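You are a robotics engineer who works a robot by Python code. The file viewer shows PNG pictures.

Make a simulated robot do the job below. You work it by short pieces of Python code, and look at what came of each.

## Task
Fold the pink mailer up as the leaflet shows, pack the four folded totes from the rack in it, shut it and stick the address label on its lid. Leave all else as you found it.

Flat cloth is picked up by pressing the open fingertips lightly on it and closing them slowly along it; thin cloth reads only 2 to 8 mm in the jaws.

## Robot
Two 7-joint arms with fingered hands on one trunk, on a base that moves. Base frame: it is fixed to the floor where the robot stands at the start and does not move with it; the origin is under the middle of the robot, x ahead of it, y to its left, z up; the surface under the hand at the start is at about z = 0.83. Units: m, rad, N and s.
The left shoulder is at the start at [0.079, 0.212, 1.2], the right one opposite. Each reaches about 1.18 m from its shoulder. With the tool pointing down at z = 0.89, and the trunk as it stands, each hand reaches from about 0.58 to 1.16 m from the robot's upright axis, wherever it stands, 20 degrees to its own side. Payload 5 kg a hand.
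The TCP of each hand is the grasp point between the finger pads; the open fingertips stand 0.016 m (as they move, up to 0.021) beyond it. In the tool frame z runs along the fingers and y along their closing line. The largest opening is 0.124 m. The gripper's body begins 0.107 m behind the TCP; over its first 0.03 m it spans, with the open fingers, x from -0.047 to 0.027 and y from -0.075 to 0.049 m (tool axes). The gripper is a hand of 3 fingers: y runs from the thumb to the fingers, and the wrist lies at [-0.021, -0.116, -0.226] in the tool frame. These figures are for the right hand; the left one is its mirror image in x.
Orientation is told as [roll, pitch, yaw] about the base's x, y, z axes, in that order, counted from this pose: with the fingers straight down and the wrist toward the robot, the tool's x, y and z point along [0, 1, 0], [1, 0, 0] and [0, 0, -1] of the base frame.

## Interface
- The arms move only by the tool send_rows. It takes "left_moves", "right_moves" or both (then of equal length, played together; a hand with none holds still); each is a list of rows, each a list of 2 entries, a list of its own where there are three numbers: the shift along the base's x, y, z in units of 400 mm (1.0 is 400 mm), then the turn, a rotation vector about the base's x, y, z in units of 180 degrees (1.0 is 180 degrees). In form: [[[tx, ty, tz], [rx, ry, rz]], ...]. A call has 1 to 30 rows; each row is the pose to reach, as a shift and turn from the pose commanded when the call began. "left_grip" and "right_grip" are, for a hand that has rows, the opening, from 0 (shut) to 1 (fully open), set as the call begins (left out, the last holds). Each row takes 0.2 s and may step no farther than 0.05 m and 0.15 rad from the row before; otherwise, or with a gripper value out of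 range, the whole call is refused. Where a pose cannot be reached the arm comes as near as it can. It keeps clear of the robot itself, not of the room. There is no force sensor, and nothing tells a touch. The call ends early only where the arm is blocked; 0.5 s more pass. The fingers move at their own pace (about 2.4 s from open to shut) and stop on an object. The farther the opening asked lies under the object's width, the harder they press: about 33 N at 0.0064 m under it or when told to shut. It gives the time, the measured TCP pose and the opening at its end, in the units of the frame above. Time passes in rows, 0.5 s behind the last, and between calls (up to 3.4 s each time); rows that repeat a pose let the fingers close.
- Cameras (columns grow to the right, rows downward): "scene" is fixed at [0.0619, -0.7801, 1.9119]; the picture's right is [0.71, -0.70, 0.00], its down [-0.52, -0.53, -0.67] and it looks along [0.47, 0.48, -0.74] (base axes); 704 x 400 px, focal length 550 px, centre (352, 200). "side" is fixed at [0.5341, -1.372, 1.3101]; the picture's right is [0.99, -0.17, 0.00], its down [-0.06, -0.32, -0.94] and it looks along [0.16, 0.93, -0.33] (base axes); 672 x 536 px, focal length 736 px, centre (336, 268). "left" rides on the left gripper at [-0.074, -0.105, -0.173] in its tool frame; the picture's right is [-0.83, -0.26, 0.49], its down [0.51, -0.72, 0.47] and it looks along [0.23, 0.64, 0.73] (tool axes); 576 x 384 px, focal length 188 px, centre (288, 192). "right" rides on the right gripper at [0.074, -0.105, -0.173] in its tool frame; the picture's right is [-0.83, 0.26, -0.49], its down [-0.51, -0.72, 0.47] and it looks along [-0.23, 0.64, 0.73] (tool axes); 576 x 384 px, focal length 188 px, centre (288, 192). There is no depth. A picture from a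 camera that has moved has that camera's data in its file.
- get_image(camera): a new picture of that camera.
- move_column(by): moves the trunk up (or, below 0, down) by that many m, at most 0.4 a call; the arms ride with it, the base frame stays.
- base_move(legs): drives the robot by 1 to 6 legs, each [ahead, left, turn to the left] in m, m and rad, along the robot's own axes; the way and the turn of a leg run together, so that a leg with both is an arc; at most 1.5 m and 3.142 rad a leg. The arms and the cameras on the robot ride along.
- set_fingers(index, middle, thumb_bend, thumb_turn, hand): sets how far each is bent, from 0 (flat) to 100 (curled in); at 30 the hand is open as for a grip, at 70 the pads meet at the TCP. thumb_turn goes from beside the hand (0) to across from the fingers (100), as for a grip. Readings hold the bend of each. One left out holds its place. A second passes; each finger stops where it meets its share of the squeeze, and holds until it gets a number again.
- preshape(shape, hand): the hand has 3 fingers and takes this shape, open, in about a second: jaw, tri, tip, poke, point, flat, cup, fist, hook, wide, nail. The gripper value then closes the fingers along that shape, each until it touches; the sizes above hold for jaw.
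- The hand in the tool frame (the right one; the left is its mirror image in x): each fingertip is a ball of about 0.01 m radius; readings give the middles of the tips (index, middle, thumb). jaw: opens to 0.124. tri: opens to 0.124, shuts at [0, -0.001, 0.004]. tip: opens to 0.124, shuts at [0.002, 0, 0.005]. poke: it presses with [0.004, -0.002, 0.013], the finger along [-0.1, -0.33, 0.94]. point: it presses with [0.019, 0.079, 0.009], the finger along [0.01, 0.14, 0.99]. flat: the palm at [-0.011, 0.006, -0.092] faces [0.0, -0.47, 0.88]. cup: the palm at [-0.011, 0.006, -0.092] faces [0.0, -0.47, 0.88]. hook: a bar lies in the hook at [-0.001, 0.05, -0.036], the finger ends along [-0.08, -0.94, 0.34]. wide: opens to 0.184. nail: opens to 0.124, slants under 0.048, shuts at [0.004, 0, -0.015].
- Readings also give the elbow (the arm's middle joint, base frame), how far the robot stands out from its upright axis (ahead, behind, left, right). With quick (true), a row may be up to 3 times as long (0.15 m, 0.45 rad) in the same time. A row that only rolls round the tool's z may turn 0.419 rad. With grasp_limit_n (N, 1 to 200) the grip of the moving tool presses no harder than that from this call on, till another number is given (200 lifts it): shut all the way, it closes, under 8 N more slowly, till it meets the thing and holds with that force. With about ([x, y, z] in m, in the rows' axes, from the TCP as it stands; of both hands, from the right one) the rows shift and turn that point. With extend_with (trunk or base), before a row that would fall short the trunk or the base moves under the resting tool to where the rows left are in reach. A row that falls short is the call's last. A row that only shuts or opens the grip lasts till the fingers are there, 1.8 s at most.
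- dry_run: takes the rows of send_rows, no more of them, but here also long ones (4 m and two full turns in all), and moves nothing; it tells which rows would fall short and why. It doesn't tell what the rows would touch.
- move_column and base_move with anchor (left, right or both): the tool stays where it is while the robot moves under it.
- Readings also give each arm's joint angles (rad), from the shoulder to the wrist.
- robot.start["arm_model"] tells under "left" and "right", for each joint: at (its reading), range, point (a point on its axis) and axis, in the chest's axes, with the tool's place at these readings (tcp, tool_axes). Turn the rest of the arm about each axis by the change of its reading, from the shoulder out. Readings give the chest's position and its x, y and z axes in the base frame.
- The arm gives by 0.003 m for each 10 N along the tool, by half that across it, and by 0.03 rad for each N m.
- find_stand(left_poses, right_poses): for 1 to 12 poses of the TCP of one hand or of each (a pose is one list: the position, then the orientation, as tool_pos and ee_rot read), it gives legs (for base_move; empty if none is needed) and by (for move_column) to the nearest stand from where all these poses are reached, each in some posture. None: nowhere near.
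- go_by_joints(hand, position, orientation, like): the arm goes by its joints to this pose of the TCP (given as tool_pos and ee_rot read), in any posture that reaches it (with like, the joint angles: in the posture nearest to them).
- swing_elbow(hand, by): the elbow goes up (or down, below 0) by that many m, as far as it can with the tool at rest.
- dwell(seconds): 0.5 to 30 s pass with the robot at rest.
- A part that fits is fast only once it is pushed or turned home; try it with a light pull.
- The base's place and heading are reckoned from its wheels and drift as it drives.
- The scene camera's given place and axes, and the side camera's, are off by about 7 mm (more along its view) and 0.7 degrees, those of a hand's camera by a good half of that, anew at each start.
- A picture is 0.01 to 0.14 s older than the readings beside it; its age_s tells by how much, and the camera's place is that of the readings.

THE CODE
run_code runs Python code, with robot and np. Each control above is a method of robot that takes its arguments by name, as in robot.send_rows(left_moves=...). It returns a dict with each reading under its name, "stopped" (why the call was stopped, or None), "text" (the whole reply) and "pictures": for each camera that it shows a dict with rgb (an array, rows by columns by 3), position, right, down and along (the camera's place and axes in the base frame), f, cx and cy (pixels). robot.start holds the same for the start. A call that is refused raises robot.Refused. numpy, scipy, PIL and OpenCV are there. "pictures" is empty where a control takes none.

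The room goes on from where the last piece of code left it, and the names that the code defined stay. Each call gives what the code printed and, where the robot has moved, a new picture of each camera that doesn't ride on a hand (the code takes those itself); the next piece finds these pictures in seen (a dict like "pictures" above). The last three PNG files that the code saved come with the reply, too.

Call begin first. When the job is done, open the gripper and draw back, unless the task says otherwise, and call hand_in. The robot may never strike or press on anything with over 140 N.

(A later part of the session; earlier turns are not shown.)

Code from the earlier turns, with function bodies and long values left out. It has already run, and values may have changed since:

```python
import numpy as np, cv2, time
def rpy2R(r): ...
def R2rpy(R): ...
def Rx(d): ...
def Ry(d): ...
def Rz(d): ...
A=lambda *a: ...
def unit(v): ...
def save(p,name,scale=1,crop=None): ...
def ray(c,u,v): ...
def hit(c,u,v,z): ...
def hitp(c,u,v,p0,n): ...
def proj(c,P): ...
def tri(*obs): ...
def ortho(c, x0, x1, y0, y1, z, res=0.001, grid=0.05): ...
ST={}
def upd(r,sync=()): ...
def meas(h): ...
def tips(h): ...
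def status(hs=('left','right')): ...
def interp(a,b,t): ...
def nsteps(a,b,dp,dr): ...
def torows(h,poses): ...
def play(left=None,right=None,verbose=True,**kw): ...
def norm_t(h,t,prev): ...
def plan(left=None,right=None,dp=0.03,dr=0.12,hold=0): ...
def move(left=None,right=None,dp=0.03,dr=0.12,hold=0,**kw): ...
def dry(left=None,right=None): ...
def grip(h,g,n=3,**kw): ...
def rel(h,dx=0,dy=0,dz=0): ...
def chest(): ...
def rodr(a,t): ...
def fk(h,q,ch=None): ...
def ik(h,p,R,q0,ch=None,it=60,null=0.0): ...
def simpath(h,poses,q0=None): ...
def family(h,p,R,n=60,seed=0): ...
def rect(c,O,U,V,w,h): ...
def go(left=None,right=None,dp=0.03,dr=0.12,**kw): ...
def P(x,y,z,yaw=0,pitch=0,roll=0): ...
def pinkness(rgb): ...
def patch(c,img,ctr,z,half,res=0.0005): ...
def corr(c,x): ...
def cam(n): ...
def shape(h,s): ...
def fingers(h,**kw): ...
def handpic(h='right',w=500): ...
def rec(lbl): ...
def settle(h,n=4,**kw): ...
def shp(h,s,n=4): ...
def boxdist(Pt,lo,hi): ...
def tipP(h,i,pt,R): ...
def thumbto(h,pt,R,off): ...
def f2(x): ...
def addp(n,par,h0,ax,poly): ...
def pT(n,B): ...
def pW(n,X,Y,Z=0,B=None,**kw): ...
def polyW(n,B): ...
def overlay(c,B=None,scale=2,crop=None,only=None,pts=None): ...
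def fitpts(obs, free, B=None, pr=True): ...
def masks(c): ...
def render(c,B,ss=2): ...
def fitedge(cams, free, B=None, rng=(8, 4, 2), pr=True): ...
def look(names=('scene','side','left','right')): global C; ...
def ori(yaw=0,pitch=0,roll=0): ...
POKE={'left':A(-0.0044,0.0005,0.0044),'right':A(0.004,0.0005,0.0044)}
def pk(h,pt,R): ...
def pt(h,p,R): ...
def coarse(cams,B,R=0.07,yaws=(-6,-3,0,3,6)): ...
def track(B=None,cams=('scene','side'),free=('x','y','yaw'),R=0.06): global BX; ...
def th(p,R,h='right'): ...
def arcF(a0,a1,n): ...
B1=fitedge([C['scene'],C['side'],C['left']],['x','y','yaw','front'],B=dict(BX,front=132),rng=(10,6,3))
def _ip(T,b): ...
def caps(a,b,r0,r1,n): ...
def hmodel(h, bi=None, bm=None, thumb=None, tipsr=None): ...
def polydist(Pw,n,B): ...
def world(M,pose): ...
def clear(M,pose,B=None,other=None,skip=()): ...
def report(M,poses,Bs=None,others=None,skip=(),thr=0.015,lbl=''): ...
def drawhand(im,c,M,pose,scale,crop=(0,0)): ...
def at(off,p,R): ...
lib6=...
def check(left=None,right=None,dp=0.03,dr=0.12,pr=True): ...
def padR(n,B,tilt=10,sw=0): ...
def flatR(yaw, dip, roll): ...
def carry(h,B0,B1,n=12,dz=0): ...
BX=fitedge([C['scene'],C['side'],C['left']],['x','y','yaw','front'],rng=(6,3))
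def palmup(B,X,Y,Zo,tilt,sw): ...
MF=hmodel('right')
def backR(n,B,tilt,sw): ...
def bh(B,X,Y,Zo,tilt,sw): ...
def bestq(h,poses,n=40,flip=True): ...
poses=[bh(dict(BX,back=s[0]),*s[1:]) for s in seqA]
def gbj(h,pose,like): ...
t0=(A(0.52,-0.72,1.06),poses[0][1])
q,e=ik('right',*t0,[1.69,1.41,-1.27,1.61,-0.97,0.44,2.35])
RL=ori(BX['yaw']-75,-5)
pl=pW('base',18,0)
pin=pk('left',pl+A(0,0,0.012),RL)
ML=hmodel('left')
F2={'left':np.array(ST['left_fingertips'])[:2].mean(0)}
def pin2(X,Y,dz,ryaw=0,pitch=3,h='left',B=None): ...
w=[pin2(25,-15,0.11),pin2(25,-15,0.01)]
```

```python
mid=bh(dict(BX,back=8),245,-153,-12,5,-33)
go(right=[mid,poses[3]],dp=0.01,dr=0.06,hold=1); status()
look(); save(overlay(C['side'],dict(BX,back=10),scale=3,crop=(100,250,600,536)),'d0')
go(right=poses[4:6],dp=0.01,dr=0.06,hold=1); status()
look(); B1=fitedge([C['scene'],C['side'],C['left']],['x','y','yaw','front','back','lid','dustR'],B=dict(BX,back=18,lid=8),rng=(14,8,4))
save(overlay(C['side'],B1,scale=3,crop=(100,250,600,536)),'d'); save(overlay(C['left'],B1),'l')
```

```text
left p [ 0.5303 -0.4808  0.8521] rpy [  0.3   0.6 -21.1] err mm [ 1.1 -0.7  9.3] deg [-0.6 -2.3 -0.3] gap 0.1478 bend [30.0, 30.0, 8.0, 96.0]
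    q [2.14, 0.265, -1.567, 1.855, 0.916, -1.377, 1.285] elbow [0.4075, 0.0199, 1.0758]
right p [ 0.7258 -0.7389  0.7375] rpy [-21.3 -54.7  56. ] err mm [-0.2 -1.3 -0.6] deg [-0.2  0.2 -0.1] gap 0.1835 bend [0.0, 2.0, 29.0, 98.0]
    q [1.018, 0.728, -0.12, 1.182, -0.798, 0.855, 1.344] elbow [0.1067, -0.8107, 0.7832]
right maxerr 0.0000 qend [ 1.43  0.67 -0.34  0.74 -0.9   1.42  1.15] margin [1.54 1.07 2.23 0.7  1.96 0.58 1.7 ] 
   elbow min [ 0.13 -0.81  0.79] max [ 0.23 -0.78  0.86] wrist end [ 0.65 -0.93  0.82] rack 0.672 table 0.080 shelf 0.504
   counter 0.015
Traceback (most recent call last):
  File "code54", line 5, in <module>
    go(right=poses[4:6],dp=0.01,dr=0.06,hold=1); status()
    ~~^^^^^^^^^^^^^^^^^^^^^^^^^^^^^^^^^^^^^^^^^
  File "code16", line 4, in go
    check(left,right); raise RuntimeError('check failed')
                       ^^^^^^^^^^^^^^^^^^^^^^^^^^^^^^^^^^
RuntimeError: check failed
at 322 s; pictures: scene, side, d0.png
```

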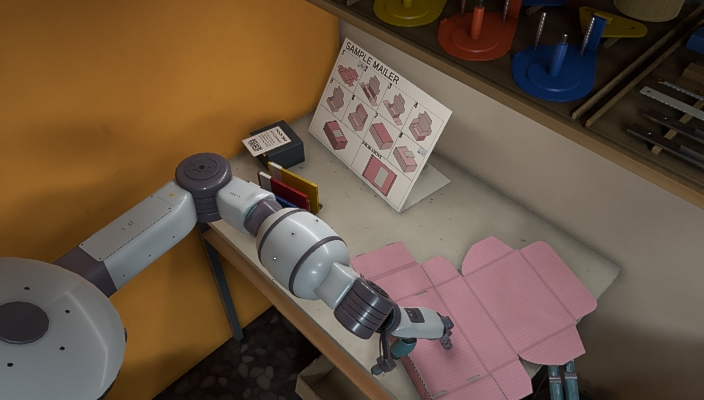

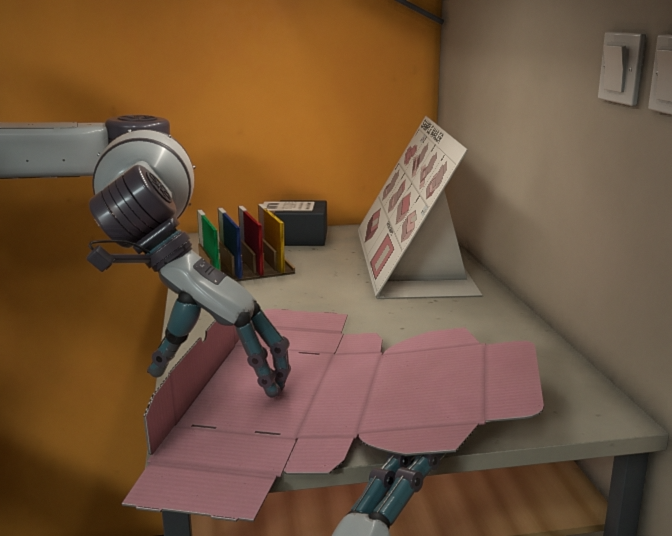

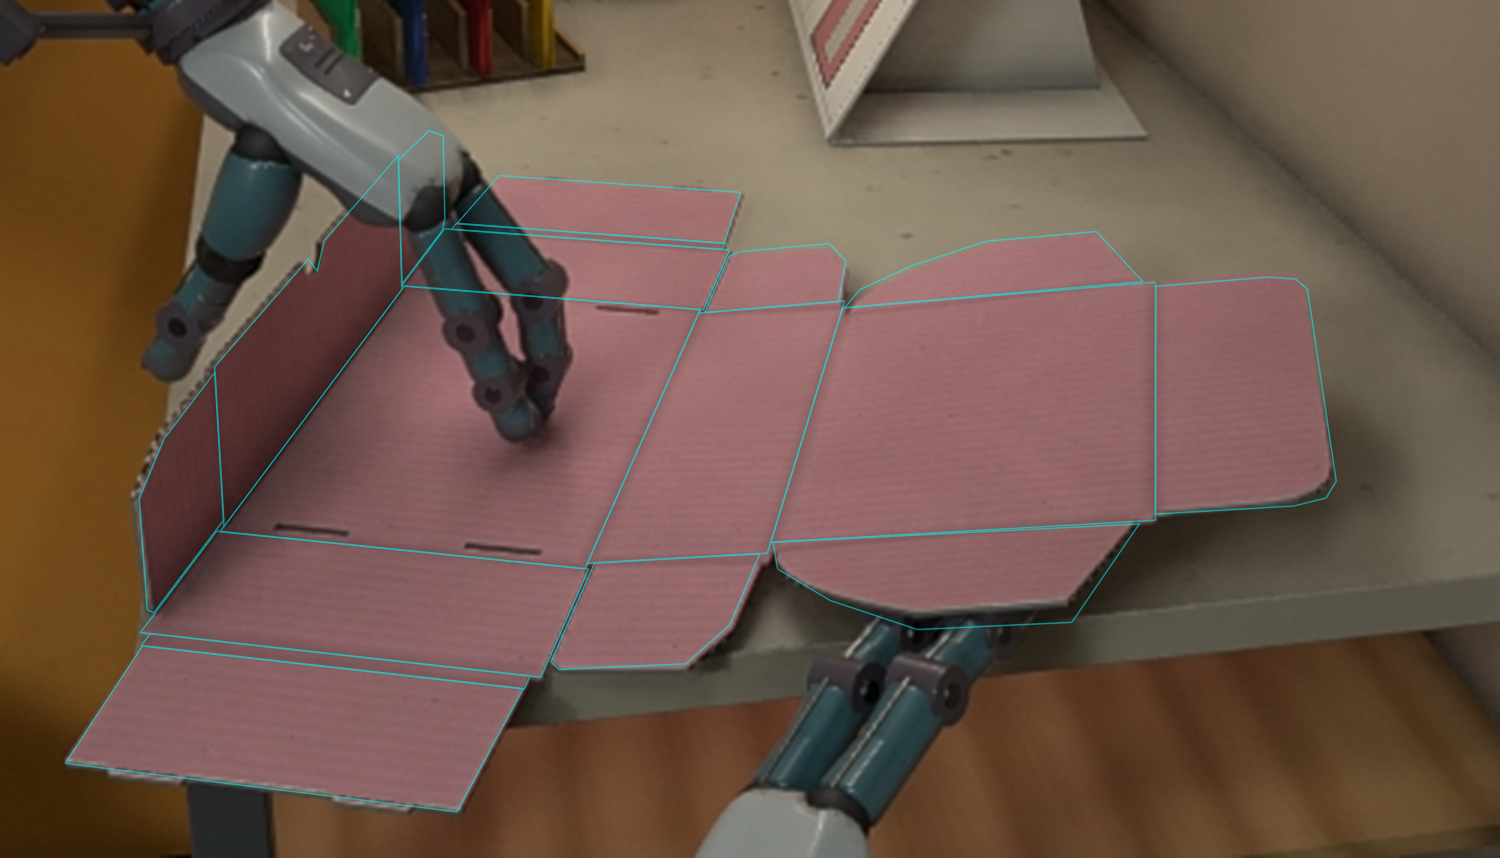

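```python
seqB=[(20,242,-135,-12,9,-30),(23,235,-98,-12,9,-24),(27,212,-75,-12,10,-10),(36,190,-72,-12,11,-3),(50,170,-72,-12,12,0),(70,164,-72,-12,12,0),(90,164,-72,-12,12,0)]
Bs=[dict(BX,back=s[0]) for s in seqB]; poses=[bh(B,*s[1:]) for B,s in zip(Bs,seqB)]
for p,B in zip(poses,Bs): report(MF,[p],[B],skip=('mtip',),thr=0.03,lbl=B['back'])
check(right=poses)
go(right=poses[:4],dp=0.01,dr=0.06,hold=1); status()
look(); B1=fitedge([C['scene'],C['side'],C['left']],['x','y','yaw','front','back','lid','dustR'],B=dict(BX,back=30,lid=8),rng=(14,8,4))
save(overlay(C['side'],B1,scale=3,crop=(100,200,600,536)),'d'); save(overlay(C['left'],B1),'l')
```

```text
20 dustR 0(i2@0); lid 18(itip@0); table 19(i2@0)
23 lid 0(i2@0); dustR 0(m2@0); table 12(i1@0); earBR 27(i1@0)
27 lid 0(m2@0); dustR 2(m2@0); table 11(i1@0); back 17(i2@0); earBR 19(i1@0)
36 lid 1(i2@0); dustR 2(m2@0); back 3(i2@0); earBR 7(i2@0); table 17(i1@0)
50 back 1(i2@0); lid 1(m2@0); dustR 3(m2@0); earBR 4(i2@0); table 23(i1@0)
70 lid 1(m2@0); back 1(i2@0); dustR 3(m2@0); earBR 4(i2@0)
90 lid 1(m2@0); back 1(i2@0); dustR 3(m2@0); earBR 4(i2@0)
right maxerr 0.0002 qend [ 1.3   0.69 -0.13  1.16 -0.97  1.43  0.28] margin [1.57 1.03 2.3  0.75 1.9  0.51 1.74] 
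   elbow min [ 0.12 -0.8   0.77] max [ 0.23 -0.77  0.85] wrist end [ 0.62 -0.89  0.93] rack 0.662 table 0.065 shelf 0.399
   counter 0.044
left p [ 0.5297 -0.4807  0.8469] rpy [  0.2   1.3 -21. ] err mm [ 0.5 -0.6  4.1] deg [-0.4 -1.7 -0.2] gap 0.1483 bend [30.0, 30.0, 8.0, 96.0]
    q [2.136, 0.264, -1.569, 1.852, 0.923, -1.379, 1.283] elbow [0.4089, 0.0188, 1.0776]
right p [ 0.7572 -0.6768  0.7802] rpy [-52.5 -42.7 106.7] err mm [ 1.8 -0.6 -0.8] deg [-0.1  0.4 -0.4] gap 0.1854 bend [0.0, 1.0, 29.0, 99.0]
    q [1.393, 0.63, -0.262, 0.789, -0.888, 1.45, 0.939] elbow [0.2306, -0.7681, 0.8462]
{'x': 0.5821, 'y': -0.4737, 'yaw': -20.6727, 'front': 91.4164, 'back': 37.254, 'lid': 4.6262, 'dustR': 2.7553} n 491 med 0.43
at 326 s; pictures: scene, side, d.png, l.png
```

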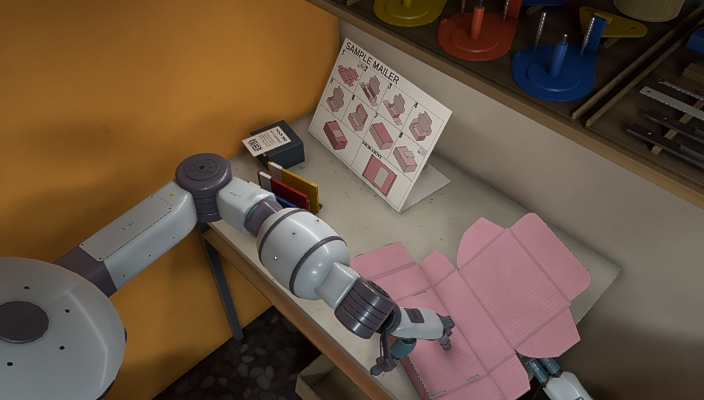

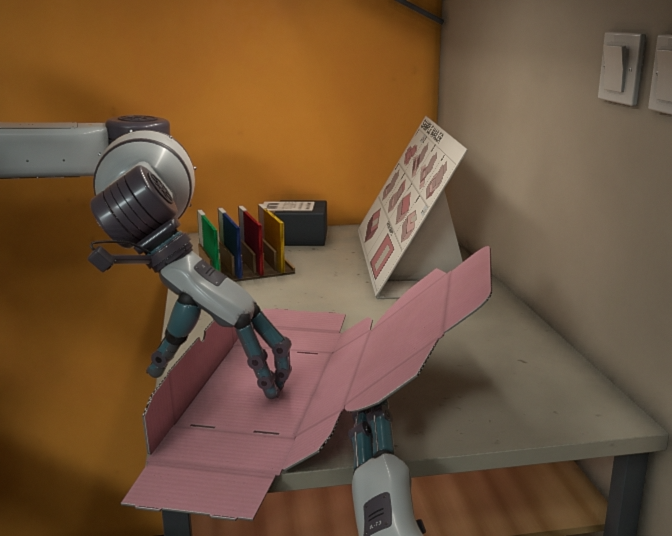

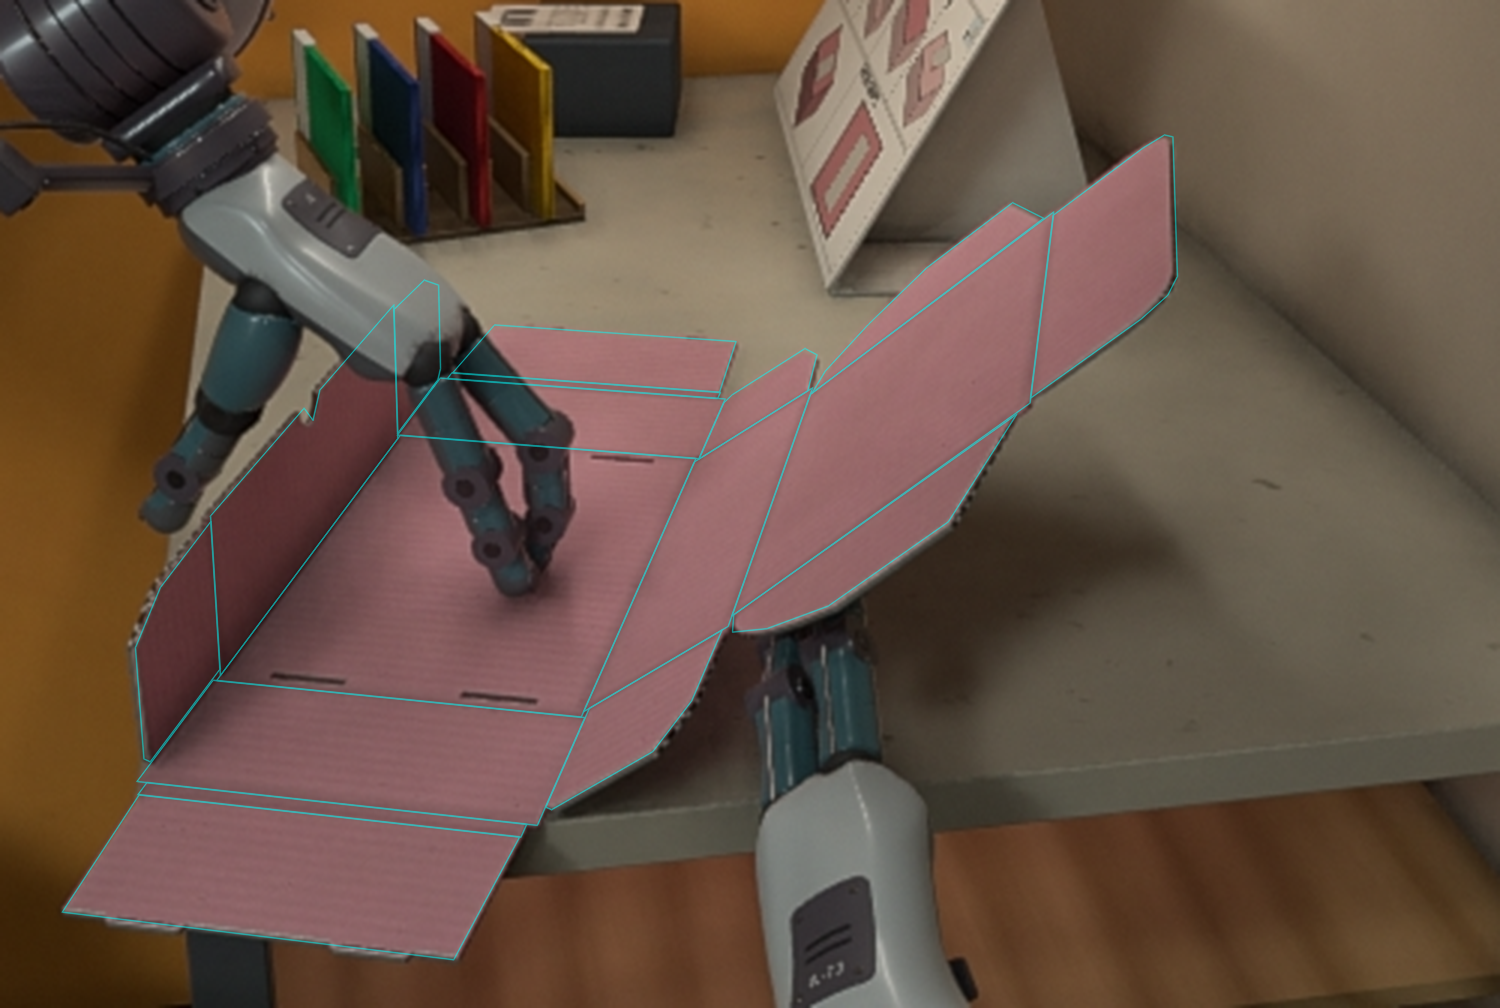

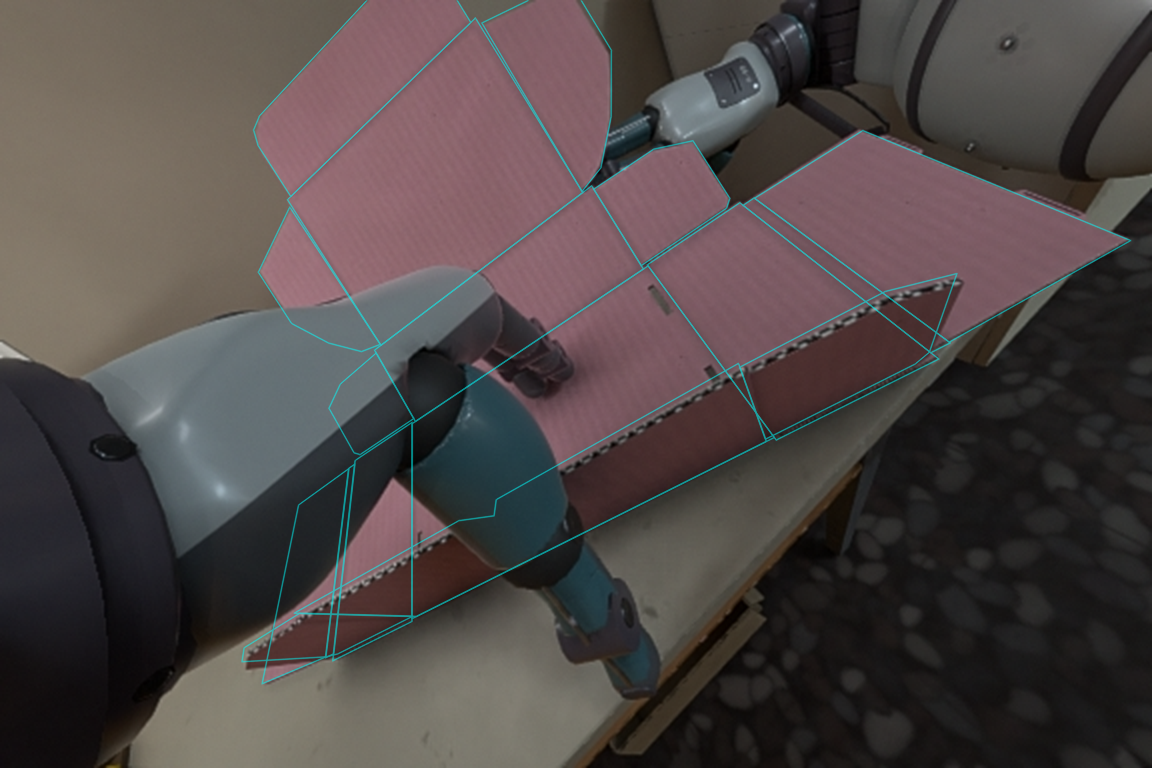

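```python
BX.update({k:B1[k] for k in('x','y','yaw')})
def bw(a,X=162): return bh(dict(BX,back=a),X,-72,-12,12,0)
go(right=[bw(43,178),bw(50,168)]+[bw(a) for a in(60,70,80,90)],dp=0.008,dr=0.05,hold=1); status()
look(); B1=fitedge([C['scene'],C['side'],C['left']],['x','y','yaw','front','back','lid'],B=dict(BX,back=88,lid=3),rng=(14,8,4))
save(overlay(C['side'],B1,scale=3,crop=(100,100,600,536)),'d'); save(overlay(C['left'],B1),'l')
```

```text
left p [ 0.5308 -0.4806  0.8503] rpy [  0.3   1.  -20.9] err mm [ 1.6 -0.5  7.5] deg [-0.4 -2.  -0.1] gap 0.1509 bend [29.0, 31.0, 8.0, 96.0]
    q [2.14, 0.264, -1.567, 1.852, 0.923, -1.379, 1.283] elbow [0.4101, 0.0187, 1.076]
right p [ 0.7348 -0.6657  0.9024] rpy [-89.8   0.3 124.6] err mm [ 0.5 -0.2 -0.3] deg [-0.3 -0.  -0.5] gap 0.1841 bend [0.0, 2.0, 29.0, 99.0]
    q [1.285, 0.691, -0.119, 1.173, -0.981, 1.426, 0.281] elbow [0.1913, -0.7938, 0.8298]
{'x': 0.5817, 'y': -0.4737, 'yaw': -20.9392, 'front': 90.8894, 'back': 91.5882, 'lid': -0.462} n 383 med 0.43
at 333 s; pictures: scene, side, d.png, l.png
```

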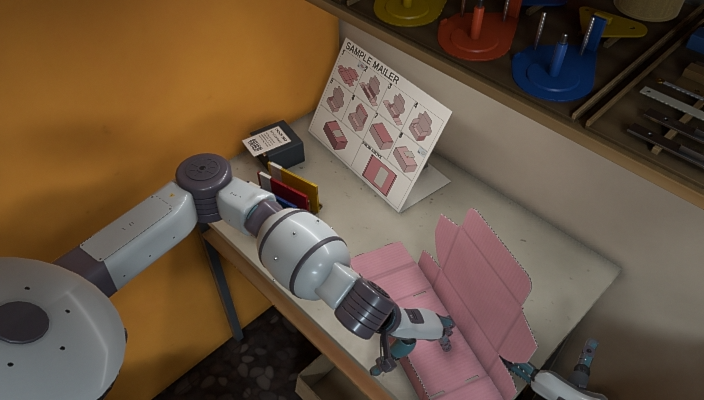

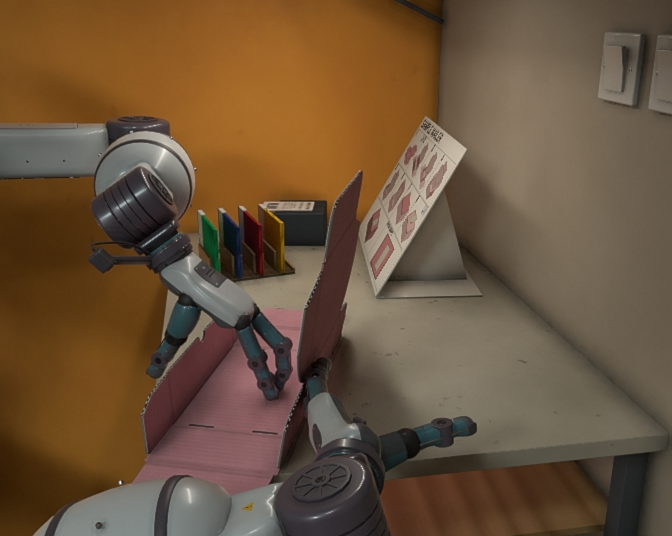

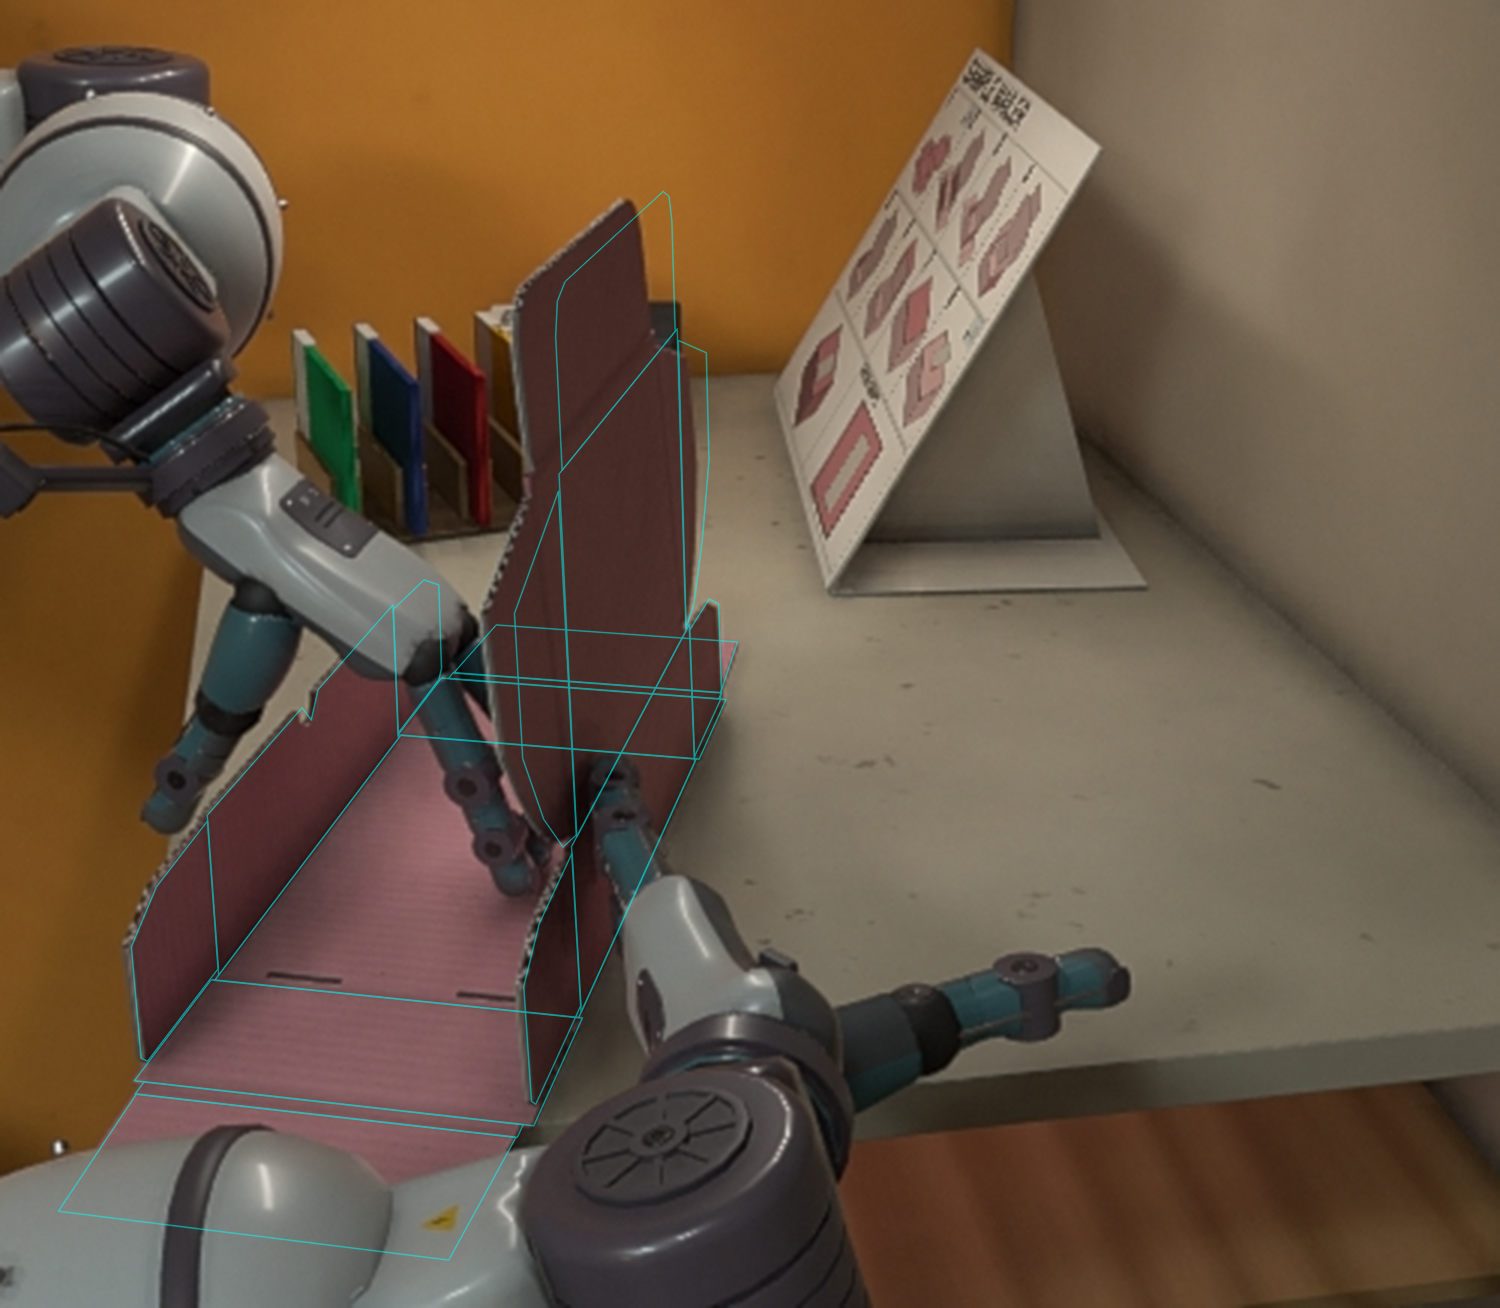

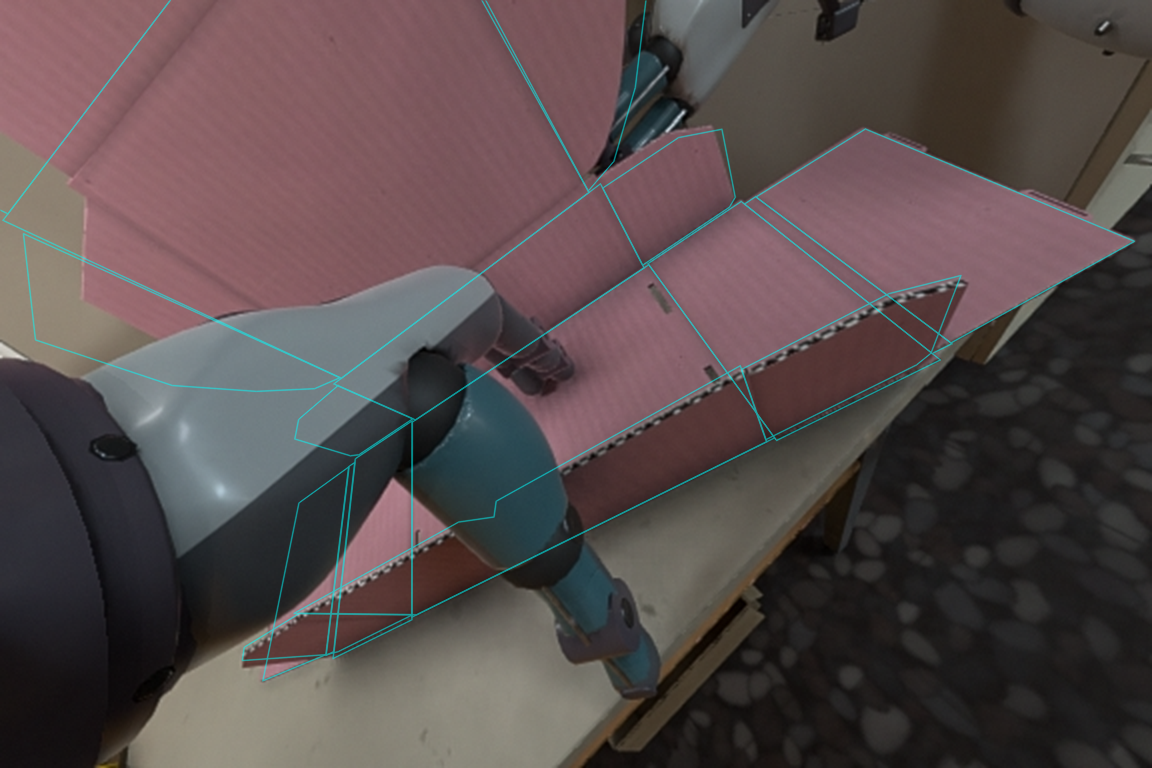

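```python
go(right=[bw(a,155) for a in(80,65,50)],dp=0.012,dr=0.08,hold=2)
look(); BX=fitedge([C['scene'],C['side'],C['left']],['x','y','yaw','front','back','lid'],B=dict(BX,back=55,lid=0),rng=(14,8,4))
w=[pin2(22,-20,0.012),pin2(-49,-25,0.012,0,-8)]
report(ML,plan(left=w)['left'],BX,thr=0.02)
go(left=w,dp=0.015); move(left=pin2(-49,-25,-0.007,0,-8),dp=0.005,hold=1); status(['left'])
for a in(110,125,135,140): 
    B=dict(BX,back=a); report(ML,[meas('left')],B,skip=('itip','mtip','i3','m3'),thr=0.025,lbl=a,others=(MF,bw(a,147))); report(MF,[bw(a,147)],B,thr=0.03)
check(right=[bw(a,147) for a in(55,90,120,135)])
save(overlay(C['side'],scale=3,crop=(100,100,600,536)),'d')
```

```text
{'x': 0.5812, 'y': -0.4732, 'yaw': -21.1498, 'front': 91.5557, 'back': 52.6259, 'lid': -1.6251} n 477 med 0.51
 base 11(mtip@1); table 13(mtip@1); front 14(i1@3)
left p [ 0.4578 -0.457   0.8357] rpy [  0.3  -9.7 -21.4] err mm [-0.6 -0.   6.6] deg [-0.3 -1.7 -0.2] gap 0.1495 bend [30.0, 30.0, 8.0, 96.0]
    q [2.094, 0.335, -1.632, 2.147, 0.634, -1.466, 1.503] elbow [0.4006, 0.0557, 1.0545]
110 front 5(i1@0); base 23(i2@0)
 back -0(mtip@0); lid 0(mtip@0); dustR 3(m2@0); earBR 4(i2@0)
125 front 5(i1@0); base 23(i2@0)
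 back 0(mtip@0); lid 0(mtip@0); dustR 3(m2@0); earBR 4(i2@0); base 29(i2@0)
135 front 5(i1@0); base 23(i2@0)
 back 0(mtip@0); lid 0(mtip@0); dustR 3(m2@0); earBR 4(i2@0); base 27(i2@0); table 29(i2@0)
140 front 5(i1@0); lid 13(palm@0); tuck 14(palm@0); base 23(i2@0)
 back -0(mtip@0); lid 0(mtip@0); dustR 3(m2@0); earBR 4(i2@0); base 25(i2@0); table 27(i2@0); sideR 29(i2@0)
right maxerr 0.0000 qend [ 1.08  0.7   0.05  1.52 -1.05  1.37 -0.31] margin [1.64 1.06 2.33 0.9  1.81 0.54 2.32] 
   elbow min [ 0.13 -0.8   0.79] max [ 0.21 -0.78  0.83] wrist end [ 0.53 -0.86  0.96] rack 0.677 table 0.073 shelf 0.374
   counter 0.051
at 339 s; pictures: scene, side, d.png
```

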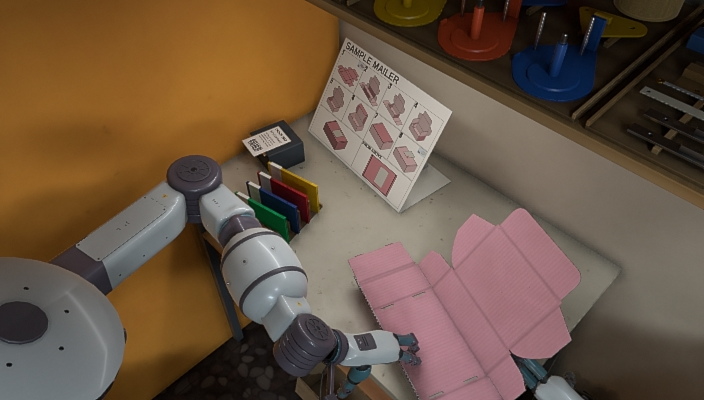

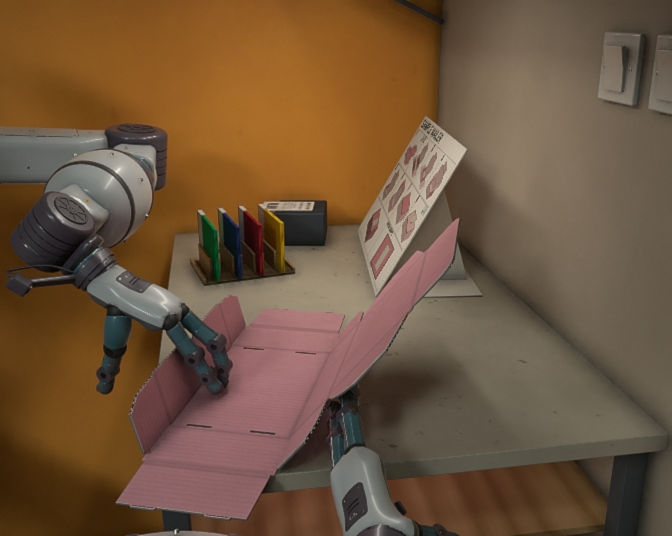

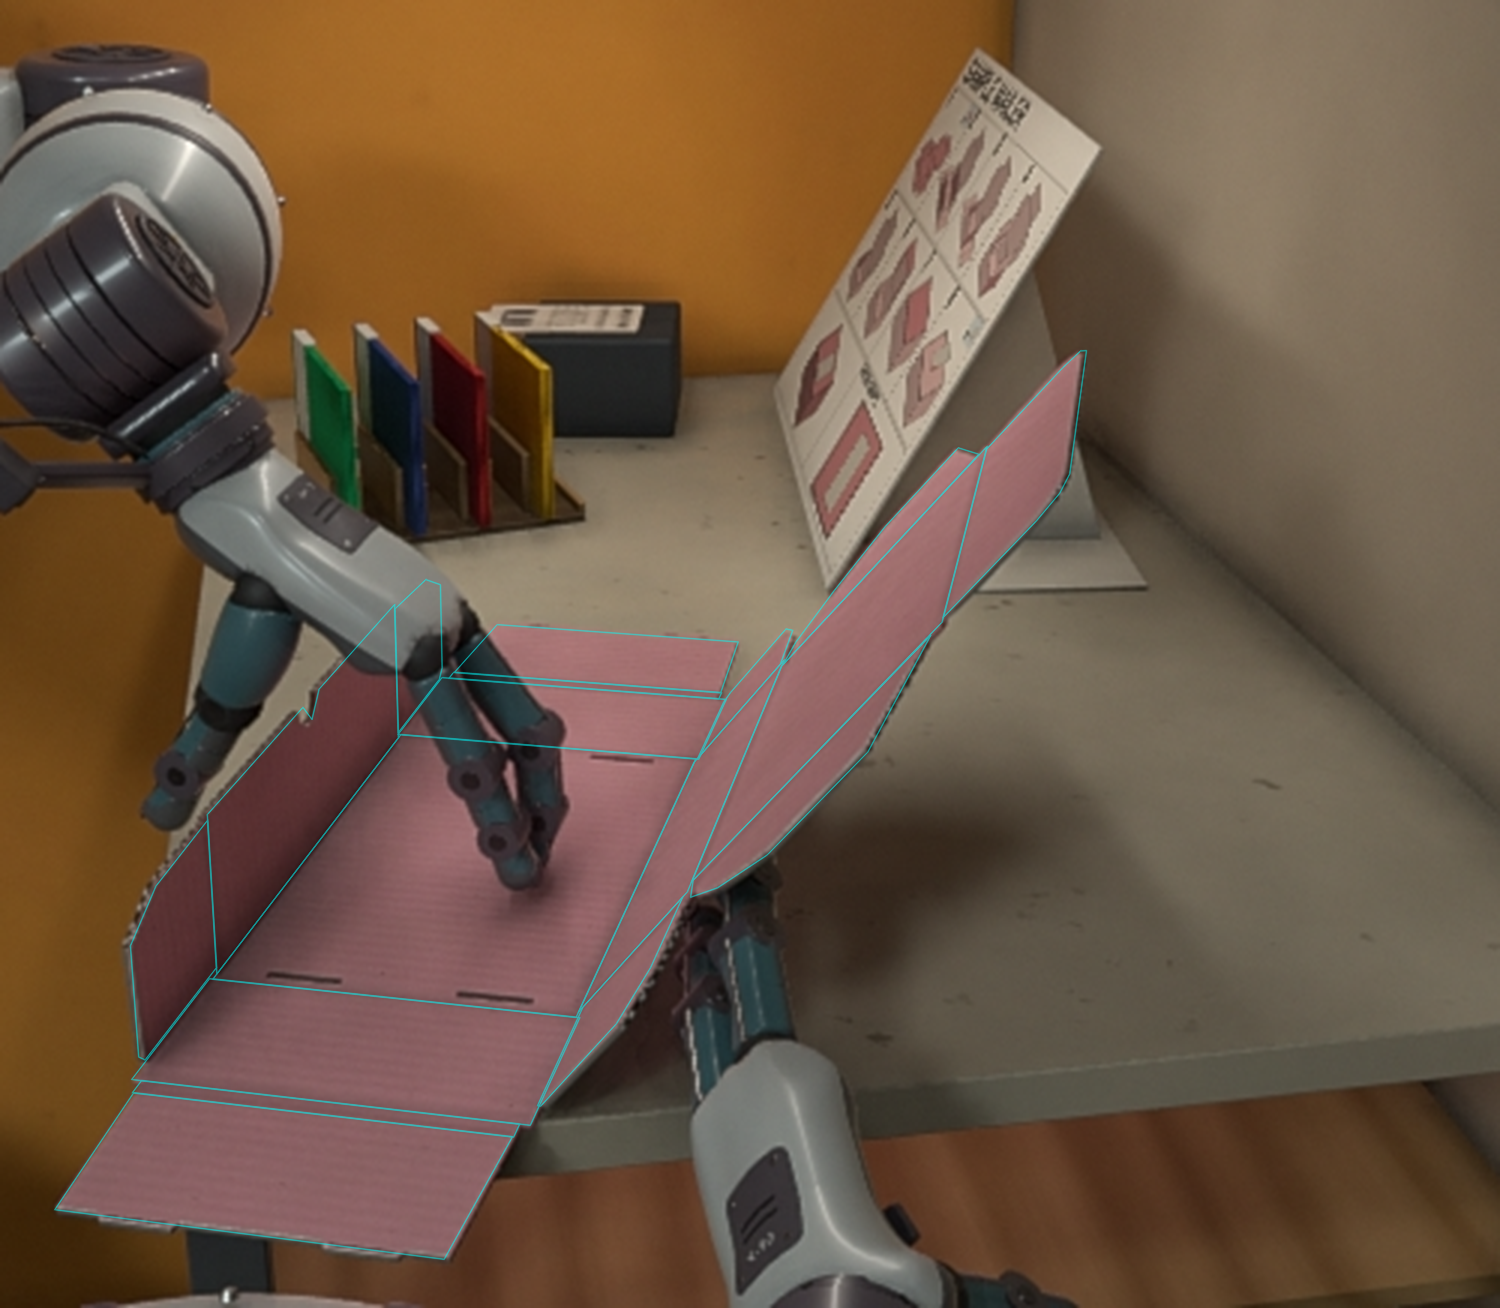

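```python
look(); B1=fitedge([C['scene'],C['side'],C['left']],['x','y','yaw','front','back','lid'],B=dict(BX,front=82),rng=(14,8,4))
im=overlay(C['side'],B1,scale=5,crop=(60,260,300,480)); save(drawhand(im,C['side'],hmodel('left'),meas('left'),5,(60,260)),'d0')
BX.update({k:B1[k] for k in('x','y','yaw')})
go(left=[rel('left',0,0,0.012),pin2(-36,-25,0.008,0,-5)],dp=0.01,hold=2)
look(); BX=fitedge([C['scene'],C['side'],C['left']],['x','y','yaw','front','back','lid'],B=dict(B1,front=88),rng=(10,6,3))
im=overlay(C['side'],scale=5,crop=(60,260,300,480)); save(im,'d')
```

```text
{'x': 0.5792, 'y': -0.4728, 'yaw': -21.235, 'front': 79.3675, 'back': 52.8756, 'lid': -2.0328} n 540 med 0.73
{'x': 0.5784, 'y': -0.4725, 'yaw': -21.2759, 'front': 83.3929, 'back': 52.1202, 'lid': -1.0876} n 510 med 0.48
at 341 s; pictures: scene, side, d0.png, d.png
```

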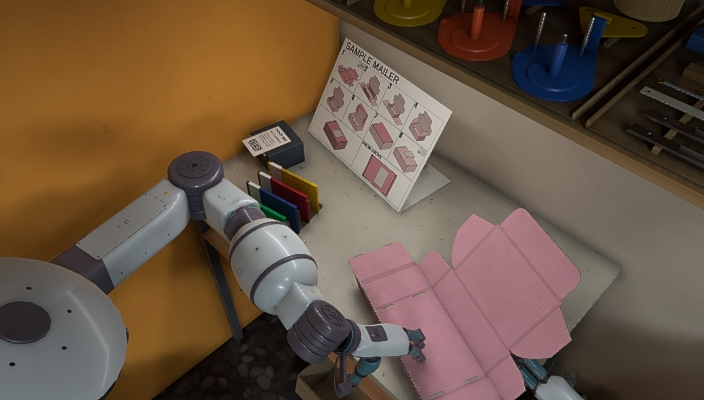

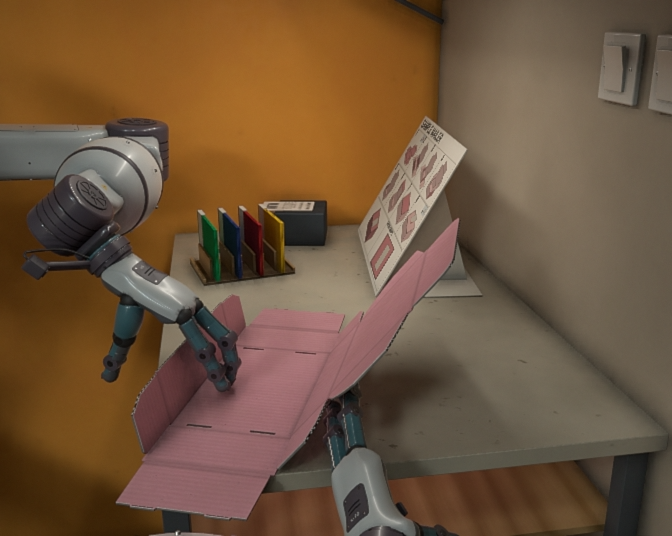

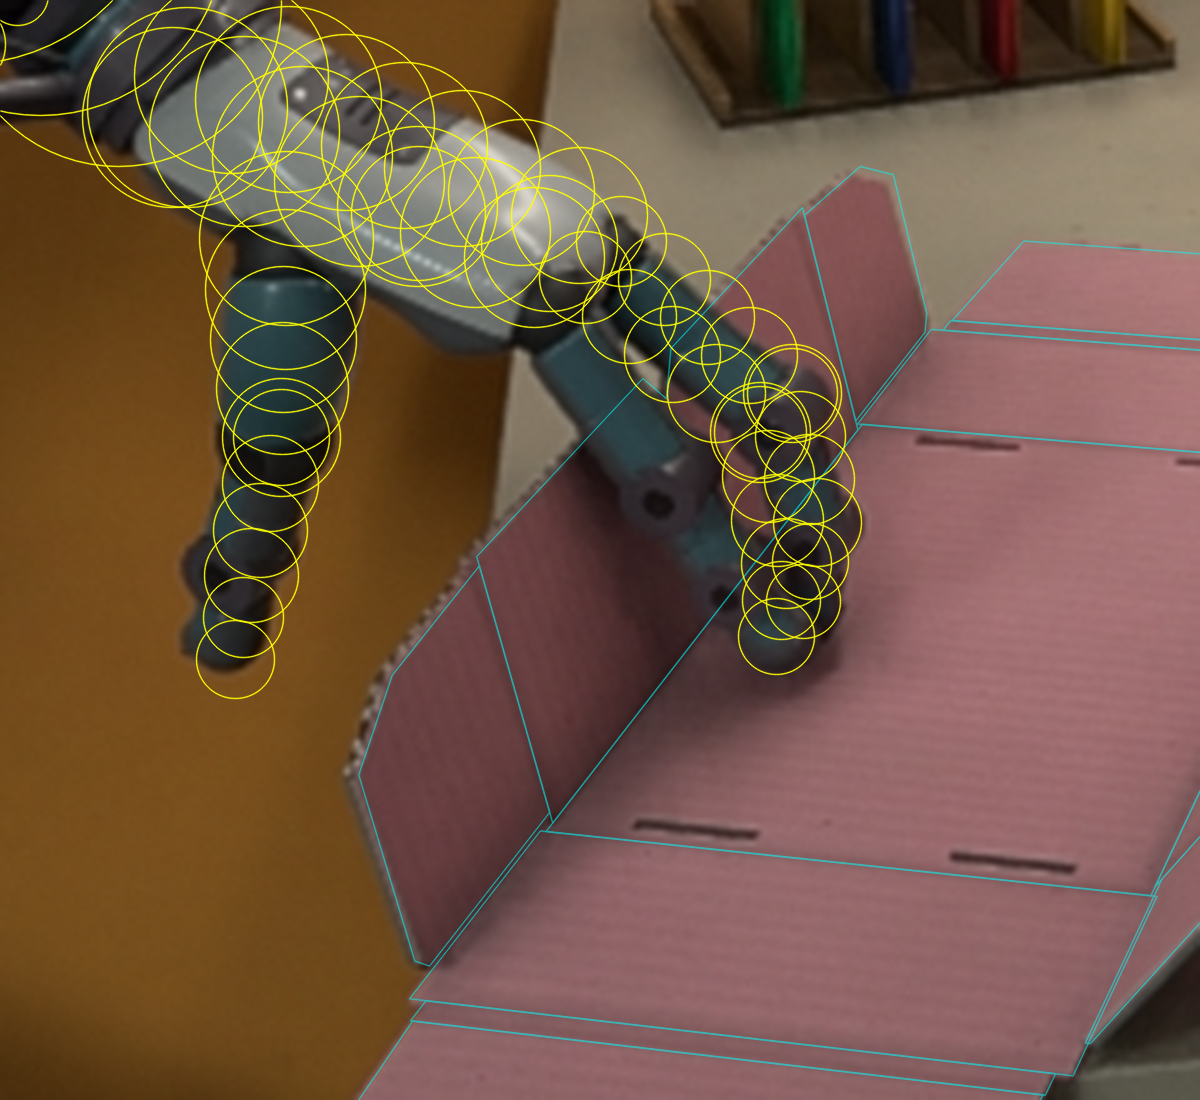

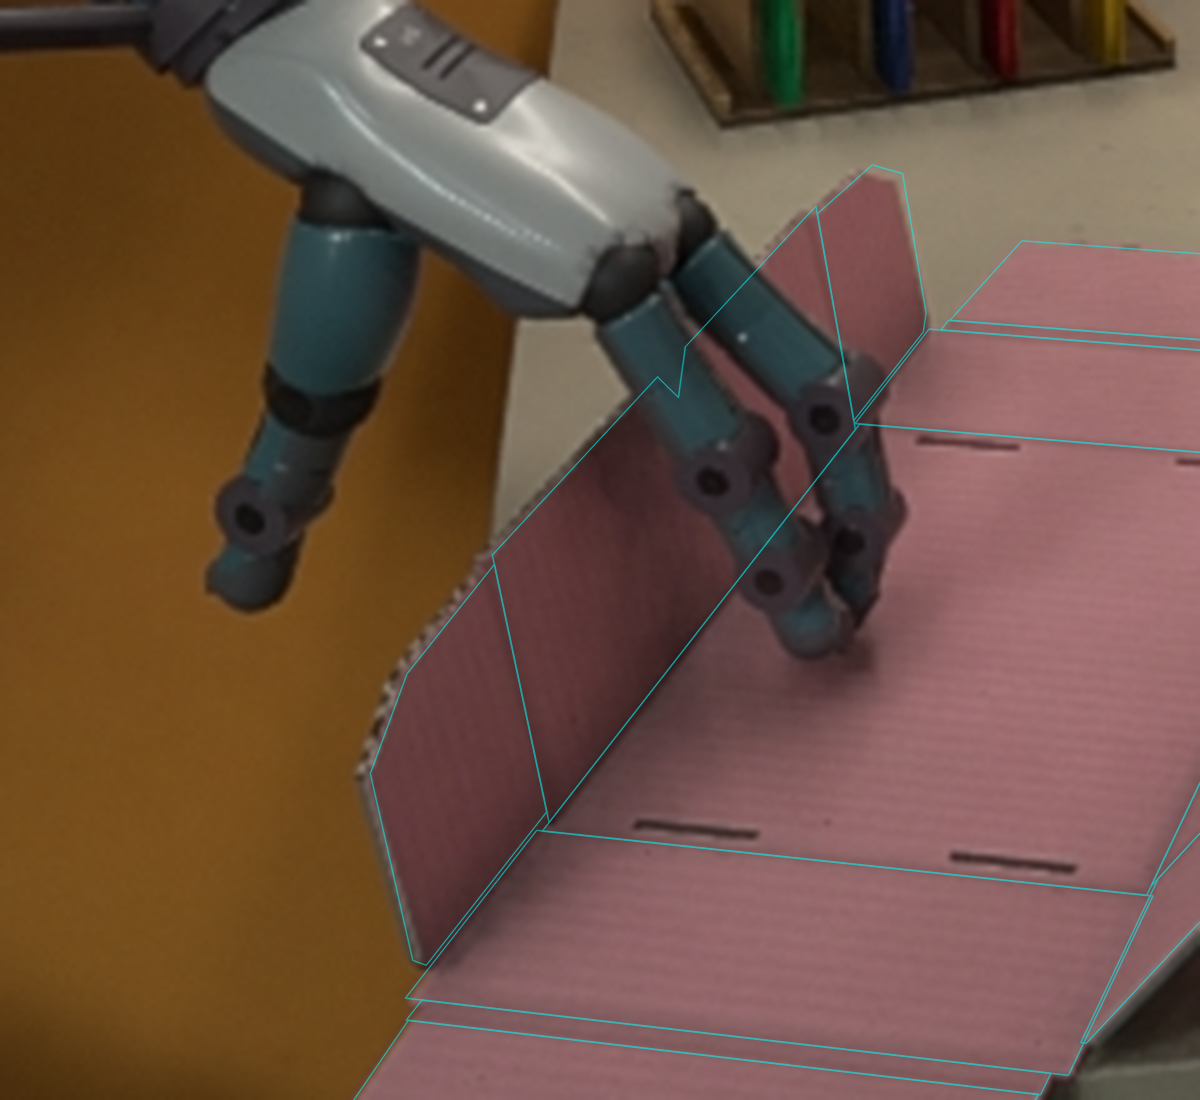

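```python
old="""        mcp=A(x,0.046,-0.103); pip=A((x+tp[0])/2,*_ip(_PIP,b)); dip=A(tp[0],*_ip(_DIP,b))
"""
new="""        mcp=A(x,0.046,-0.103); pip=A((x+tp[0])/2,*_ip(_PIP,b)); dip=A(tp[0],*_ip(_DIP,b))
        if k==0:
            mcp=A(0.012,0.030,-0.094); bb=np.linspace(0,2.0,200); Ls=(0.053,0.033,0.022); v=Ls[0]+Ls[1]*np.exp(1j*bb)+Ls[2]*np.exp(1.7j*bb)
            d=complex(tp[1]-mcp[1],tp[2]-mcp[2]); j=np.abs(np.abs(v)-abs(d)).argmin(); u=d/v[j]
            p1=u*Ls[0]; p2=p1+u*Ls[1]*np.exp(1j*bb[j])
            pip=A((0.012+tp[0])/2,mcp[1]+p1.real,mcp[2]+p1.imag); dip=A(tp[0],mcp[1]+p2.real,mcp[2]+p2.imag)
"""
assert old in lib6
lib6=lib6.replace(old,new).replace("[-0.016,-0.01,-0.116,0.018]]","[-0.016,-0.01,-0.116,0.018],[0.012,0.012,-0.098,0.016],[0.012,-0.015,-0.115,0.018]]")
lib6=lib6.replace("'shelf':","'counter':((0.42,-2,0),(1.06,-1.01,0.92)),'items':((0.42,-2,0),(1.06,-1.06,1.4)),'shelf':")
open('lib6.py','w').write(lib6); exec(lib6)
move(left=pin2(-35,-25,-0.007,0,-5),dp=0.005,hold=1); status(['left'])
ML=hmodel('left'); MF=hmodel('right')
for a in(130,135): report(ML,[meas('left')],dict(BX,back=a,lid=0),skip=('itip','mtip','i3','m3'),thr=0.025,lbl=a)
BX['lid']=0
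go(right=[bw(a,147) for a in np.arange(55,121,5)],dp=0.008,dr=0.06,hold=1); status()
look(); B1=fitedge([C['scene'],C['side'],C['left']],['x','y','yaw','front','back','lid'],B=dict(BX,back=118,lid=0),rng=(14,8,4))
save(drawhand(overlay(C['side'],B1,scale=4,crop=(60,180,420,536)),C['side'],ML,meas('left'),4,(60,180)),'d')
```

```text
left p [ 0.4674 -0.4611  0.84  ] rpy [  0.2  -6.6 -21.3] err mm [-1.1 -0.1  7.1] deg [-0.4 -1.5  0. ] gap 0.1484 bend [31.0, 30.0, 8.0, 96.0]
    q [2.11, 0.323, -1.607, 2.096, 0.719, -1.452, 1.459] elbow [0.4023, 0.0494, 1.0606]
130 front 4(i1@0); base 21(i2@0); lid 23(m1@0); table 23(i2@0)
135 front 4(i1@0); lid 11(palm@0); tuck 17(palm@0); base 21(i2@0); table 23(i2@0)
left p [ 0.468  -0.462   0.8414] rpy [  0.5  -6.9 -21.4] err mm [-0.5 -1.   8.5] deg [-0.3 -2.  -0. ] gap 0.1484 bend [31.0, 30.0, 7.0, 96.0]
    q [2.108, 0.323, -1.609, 2.098, 0.71, -1.45, 1.461] elbow [0.4013, 0.0466, 1.0621]
right p [ 0.6859 -0.6516  0.9465] rpy [-108.2   24.4  120. ] err mm [-0.1 -2.3 -0.6] deg [ 0.1 -0.1 -0.5] gap 0.1844 bend [0.0, 5.0, 29.0, 99.0]
    q [1.136, 0.695, 0.014, 1.417, -1.035, 1.381, -0.103] elbow [0.1528, -0.7983, 0.8008]
{'x': 0.5781, 'y': -0.4726, 'yaw': -21.653, 'front': 84.2737, 'back': 103.8446, 'lid': 13.7115} n 399 med 0.64
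at 349 s; pictures: scene, side, d.png
```

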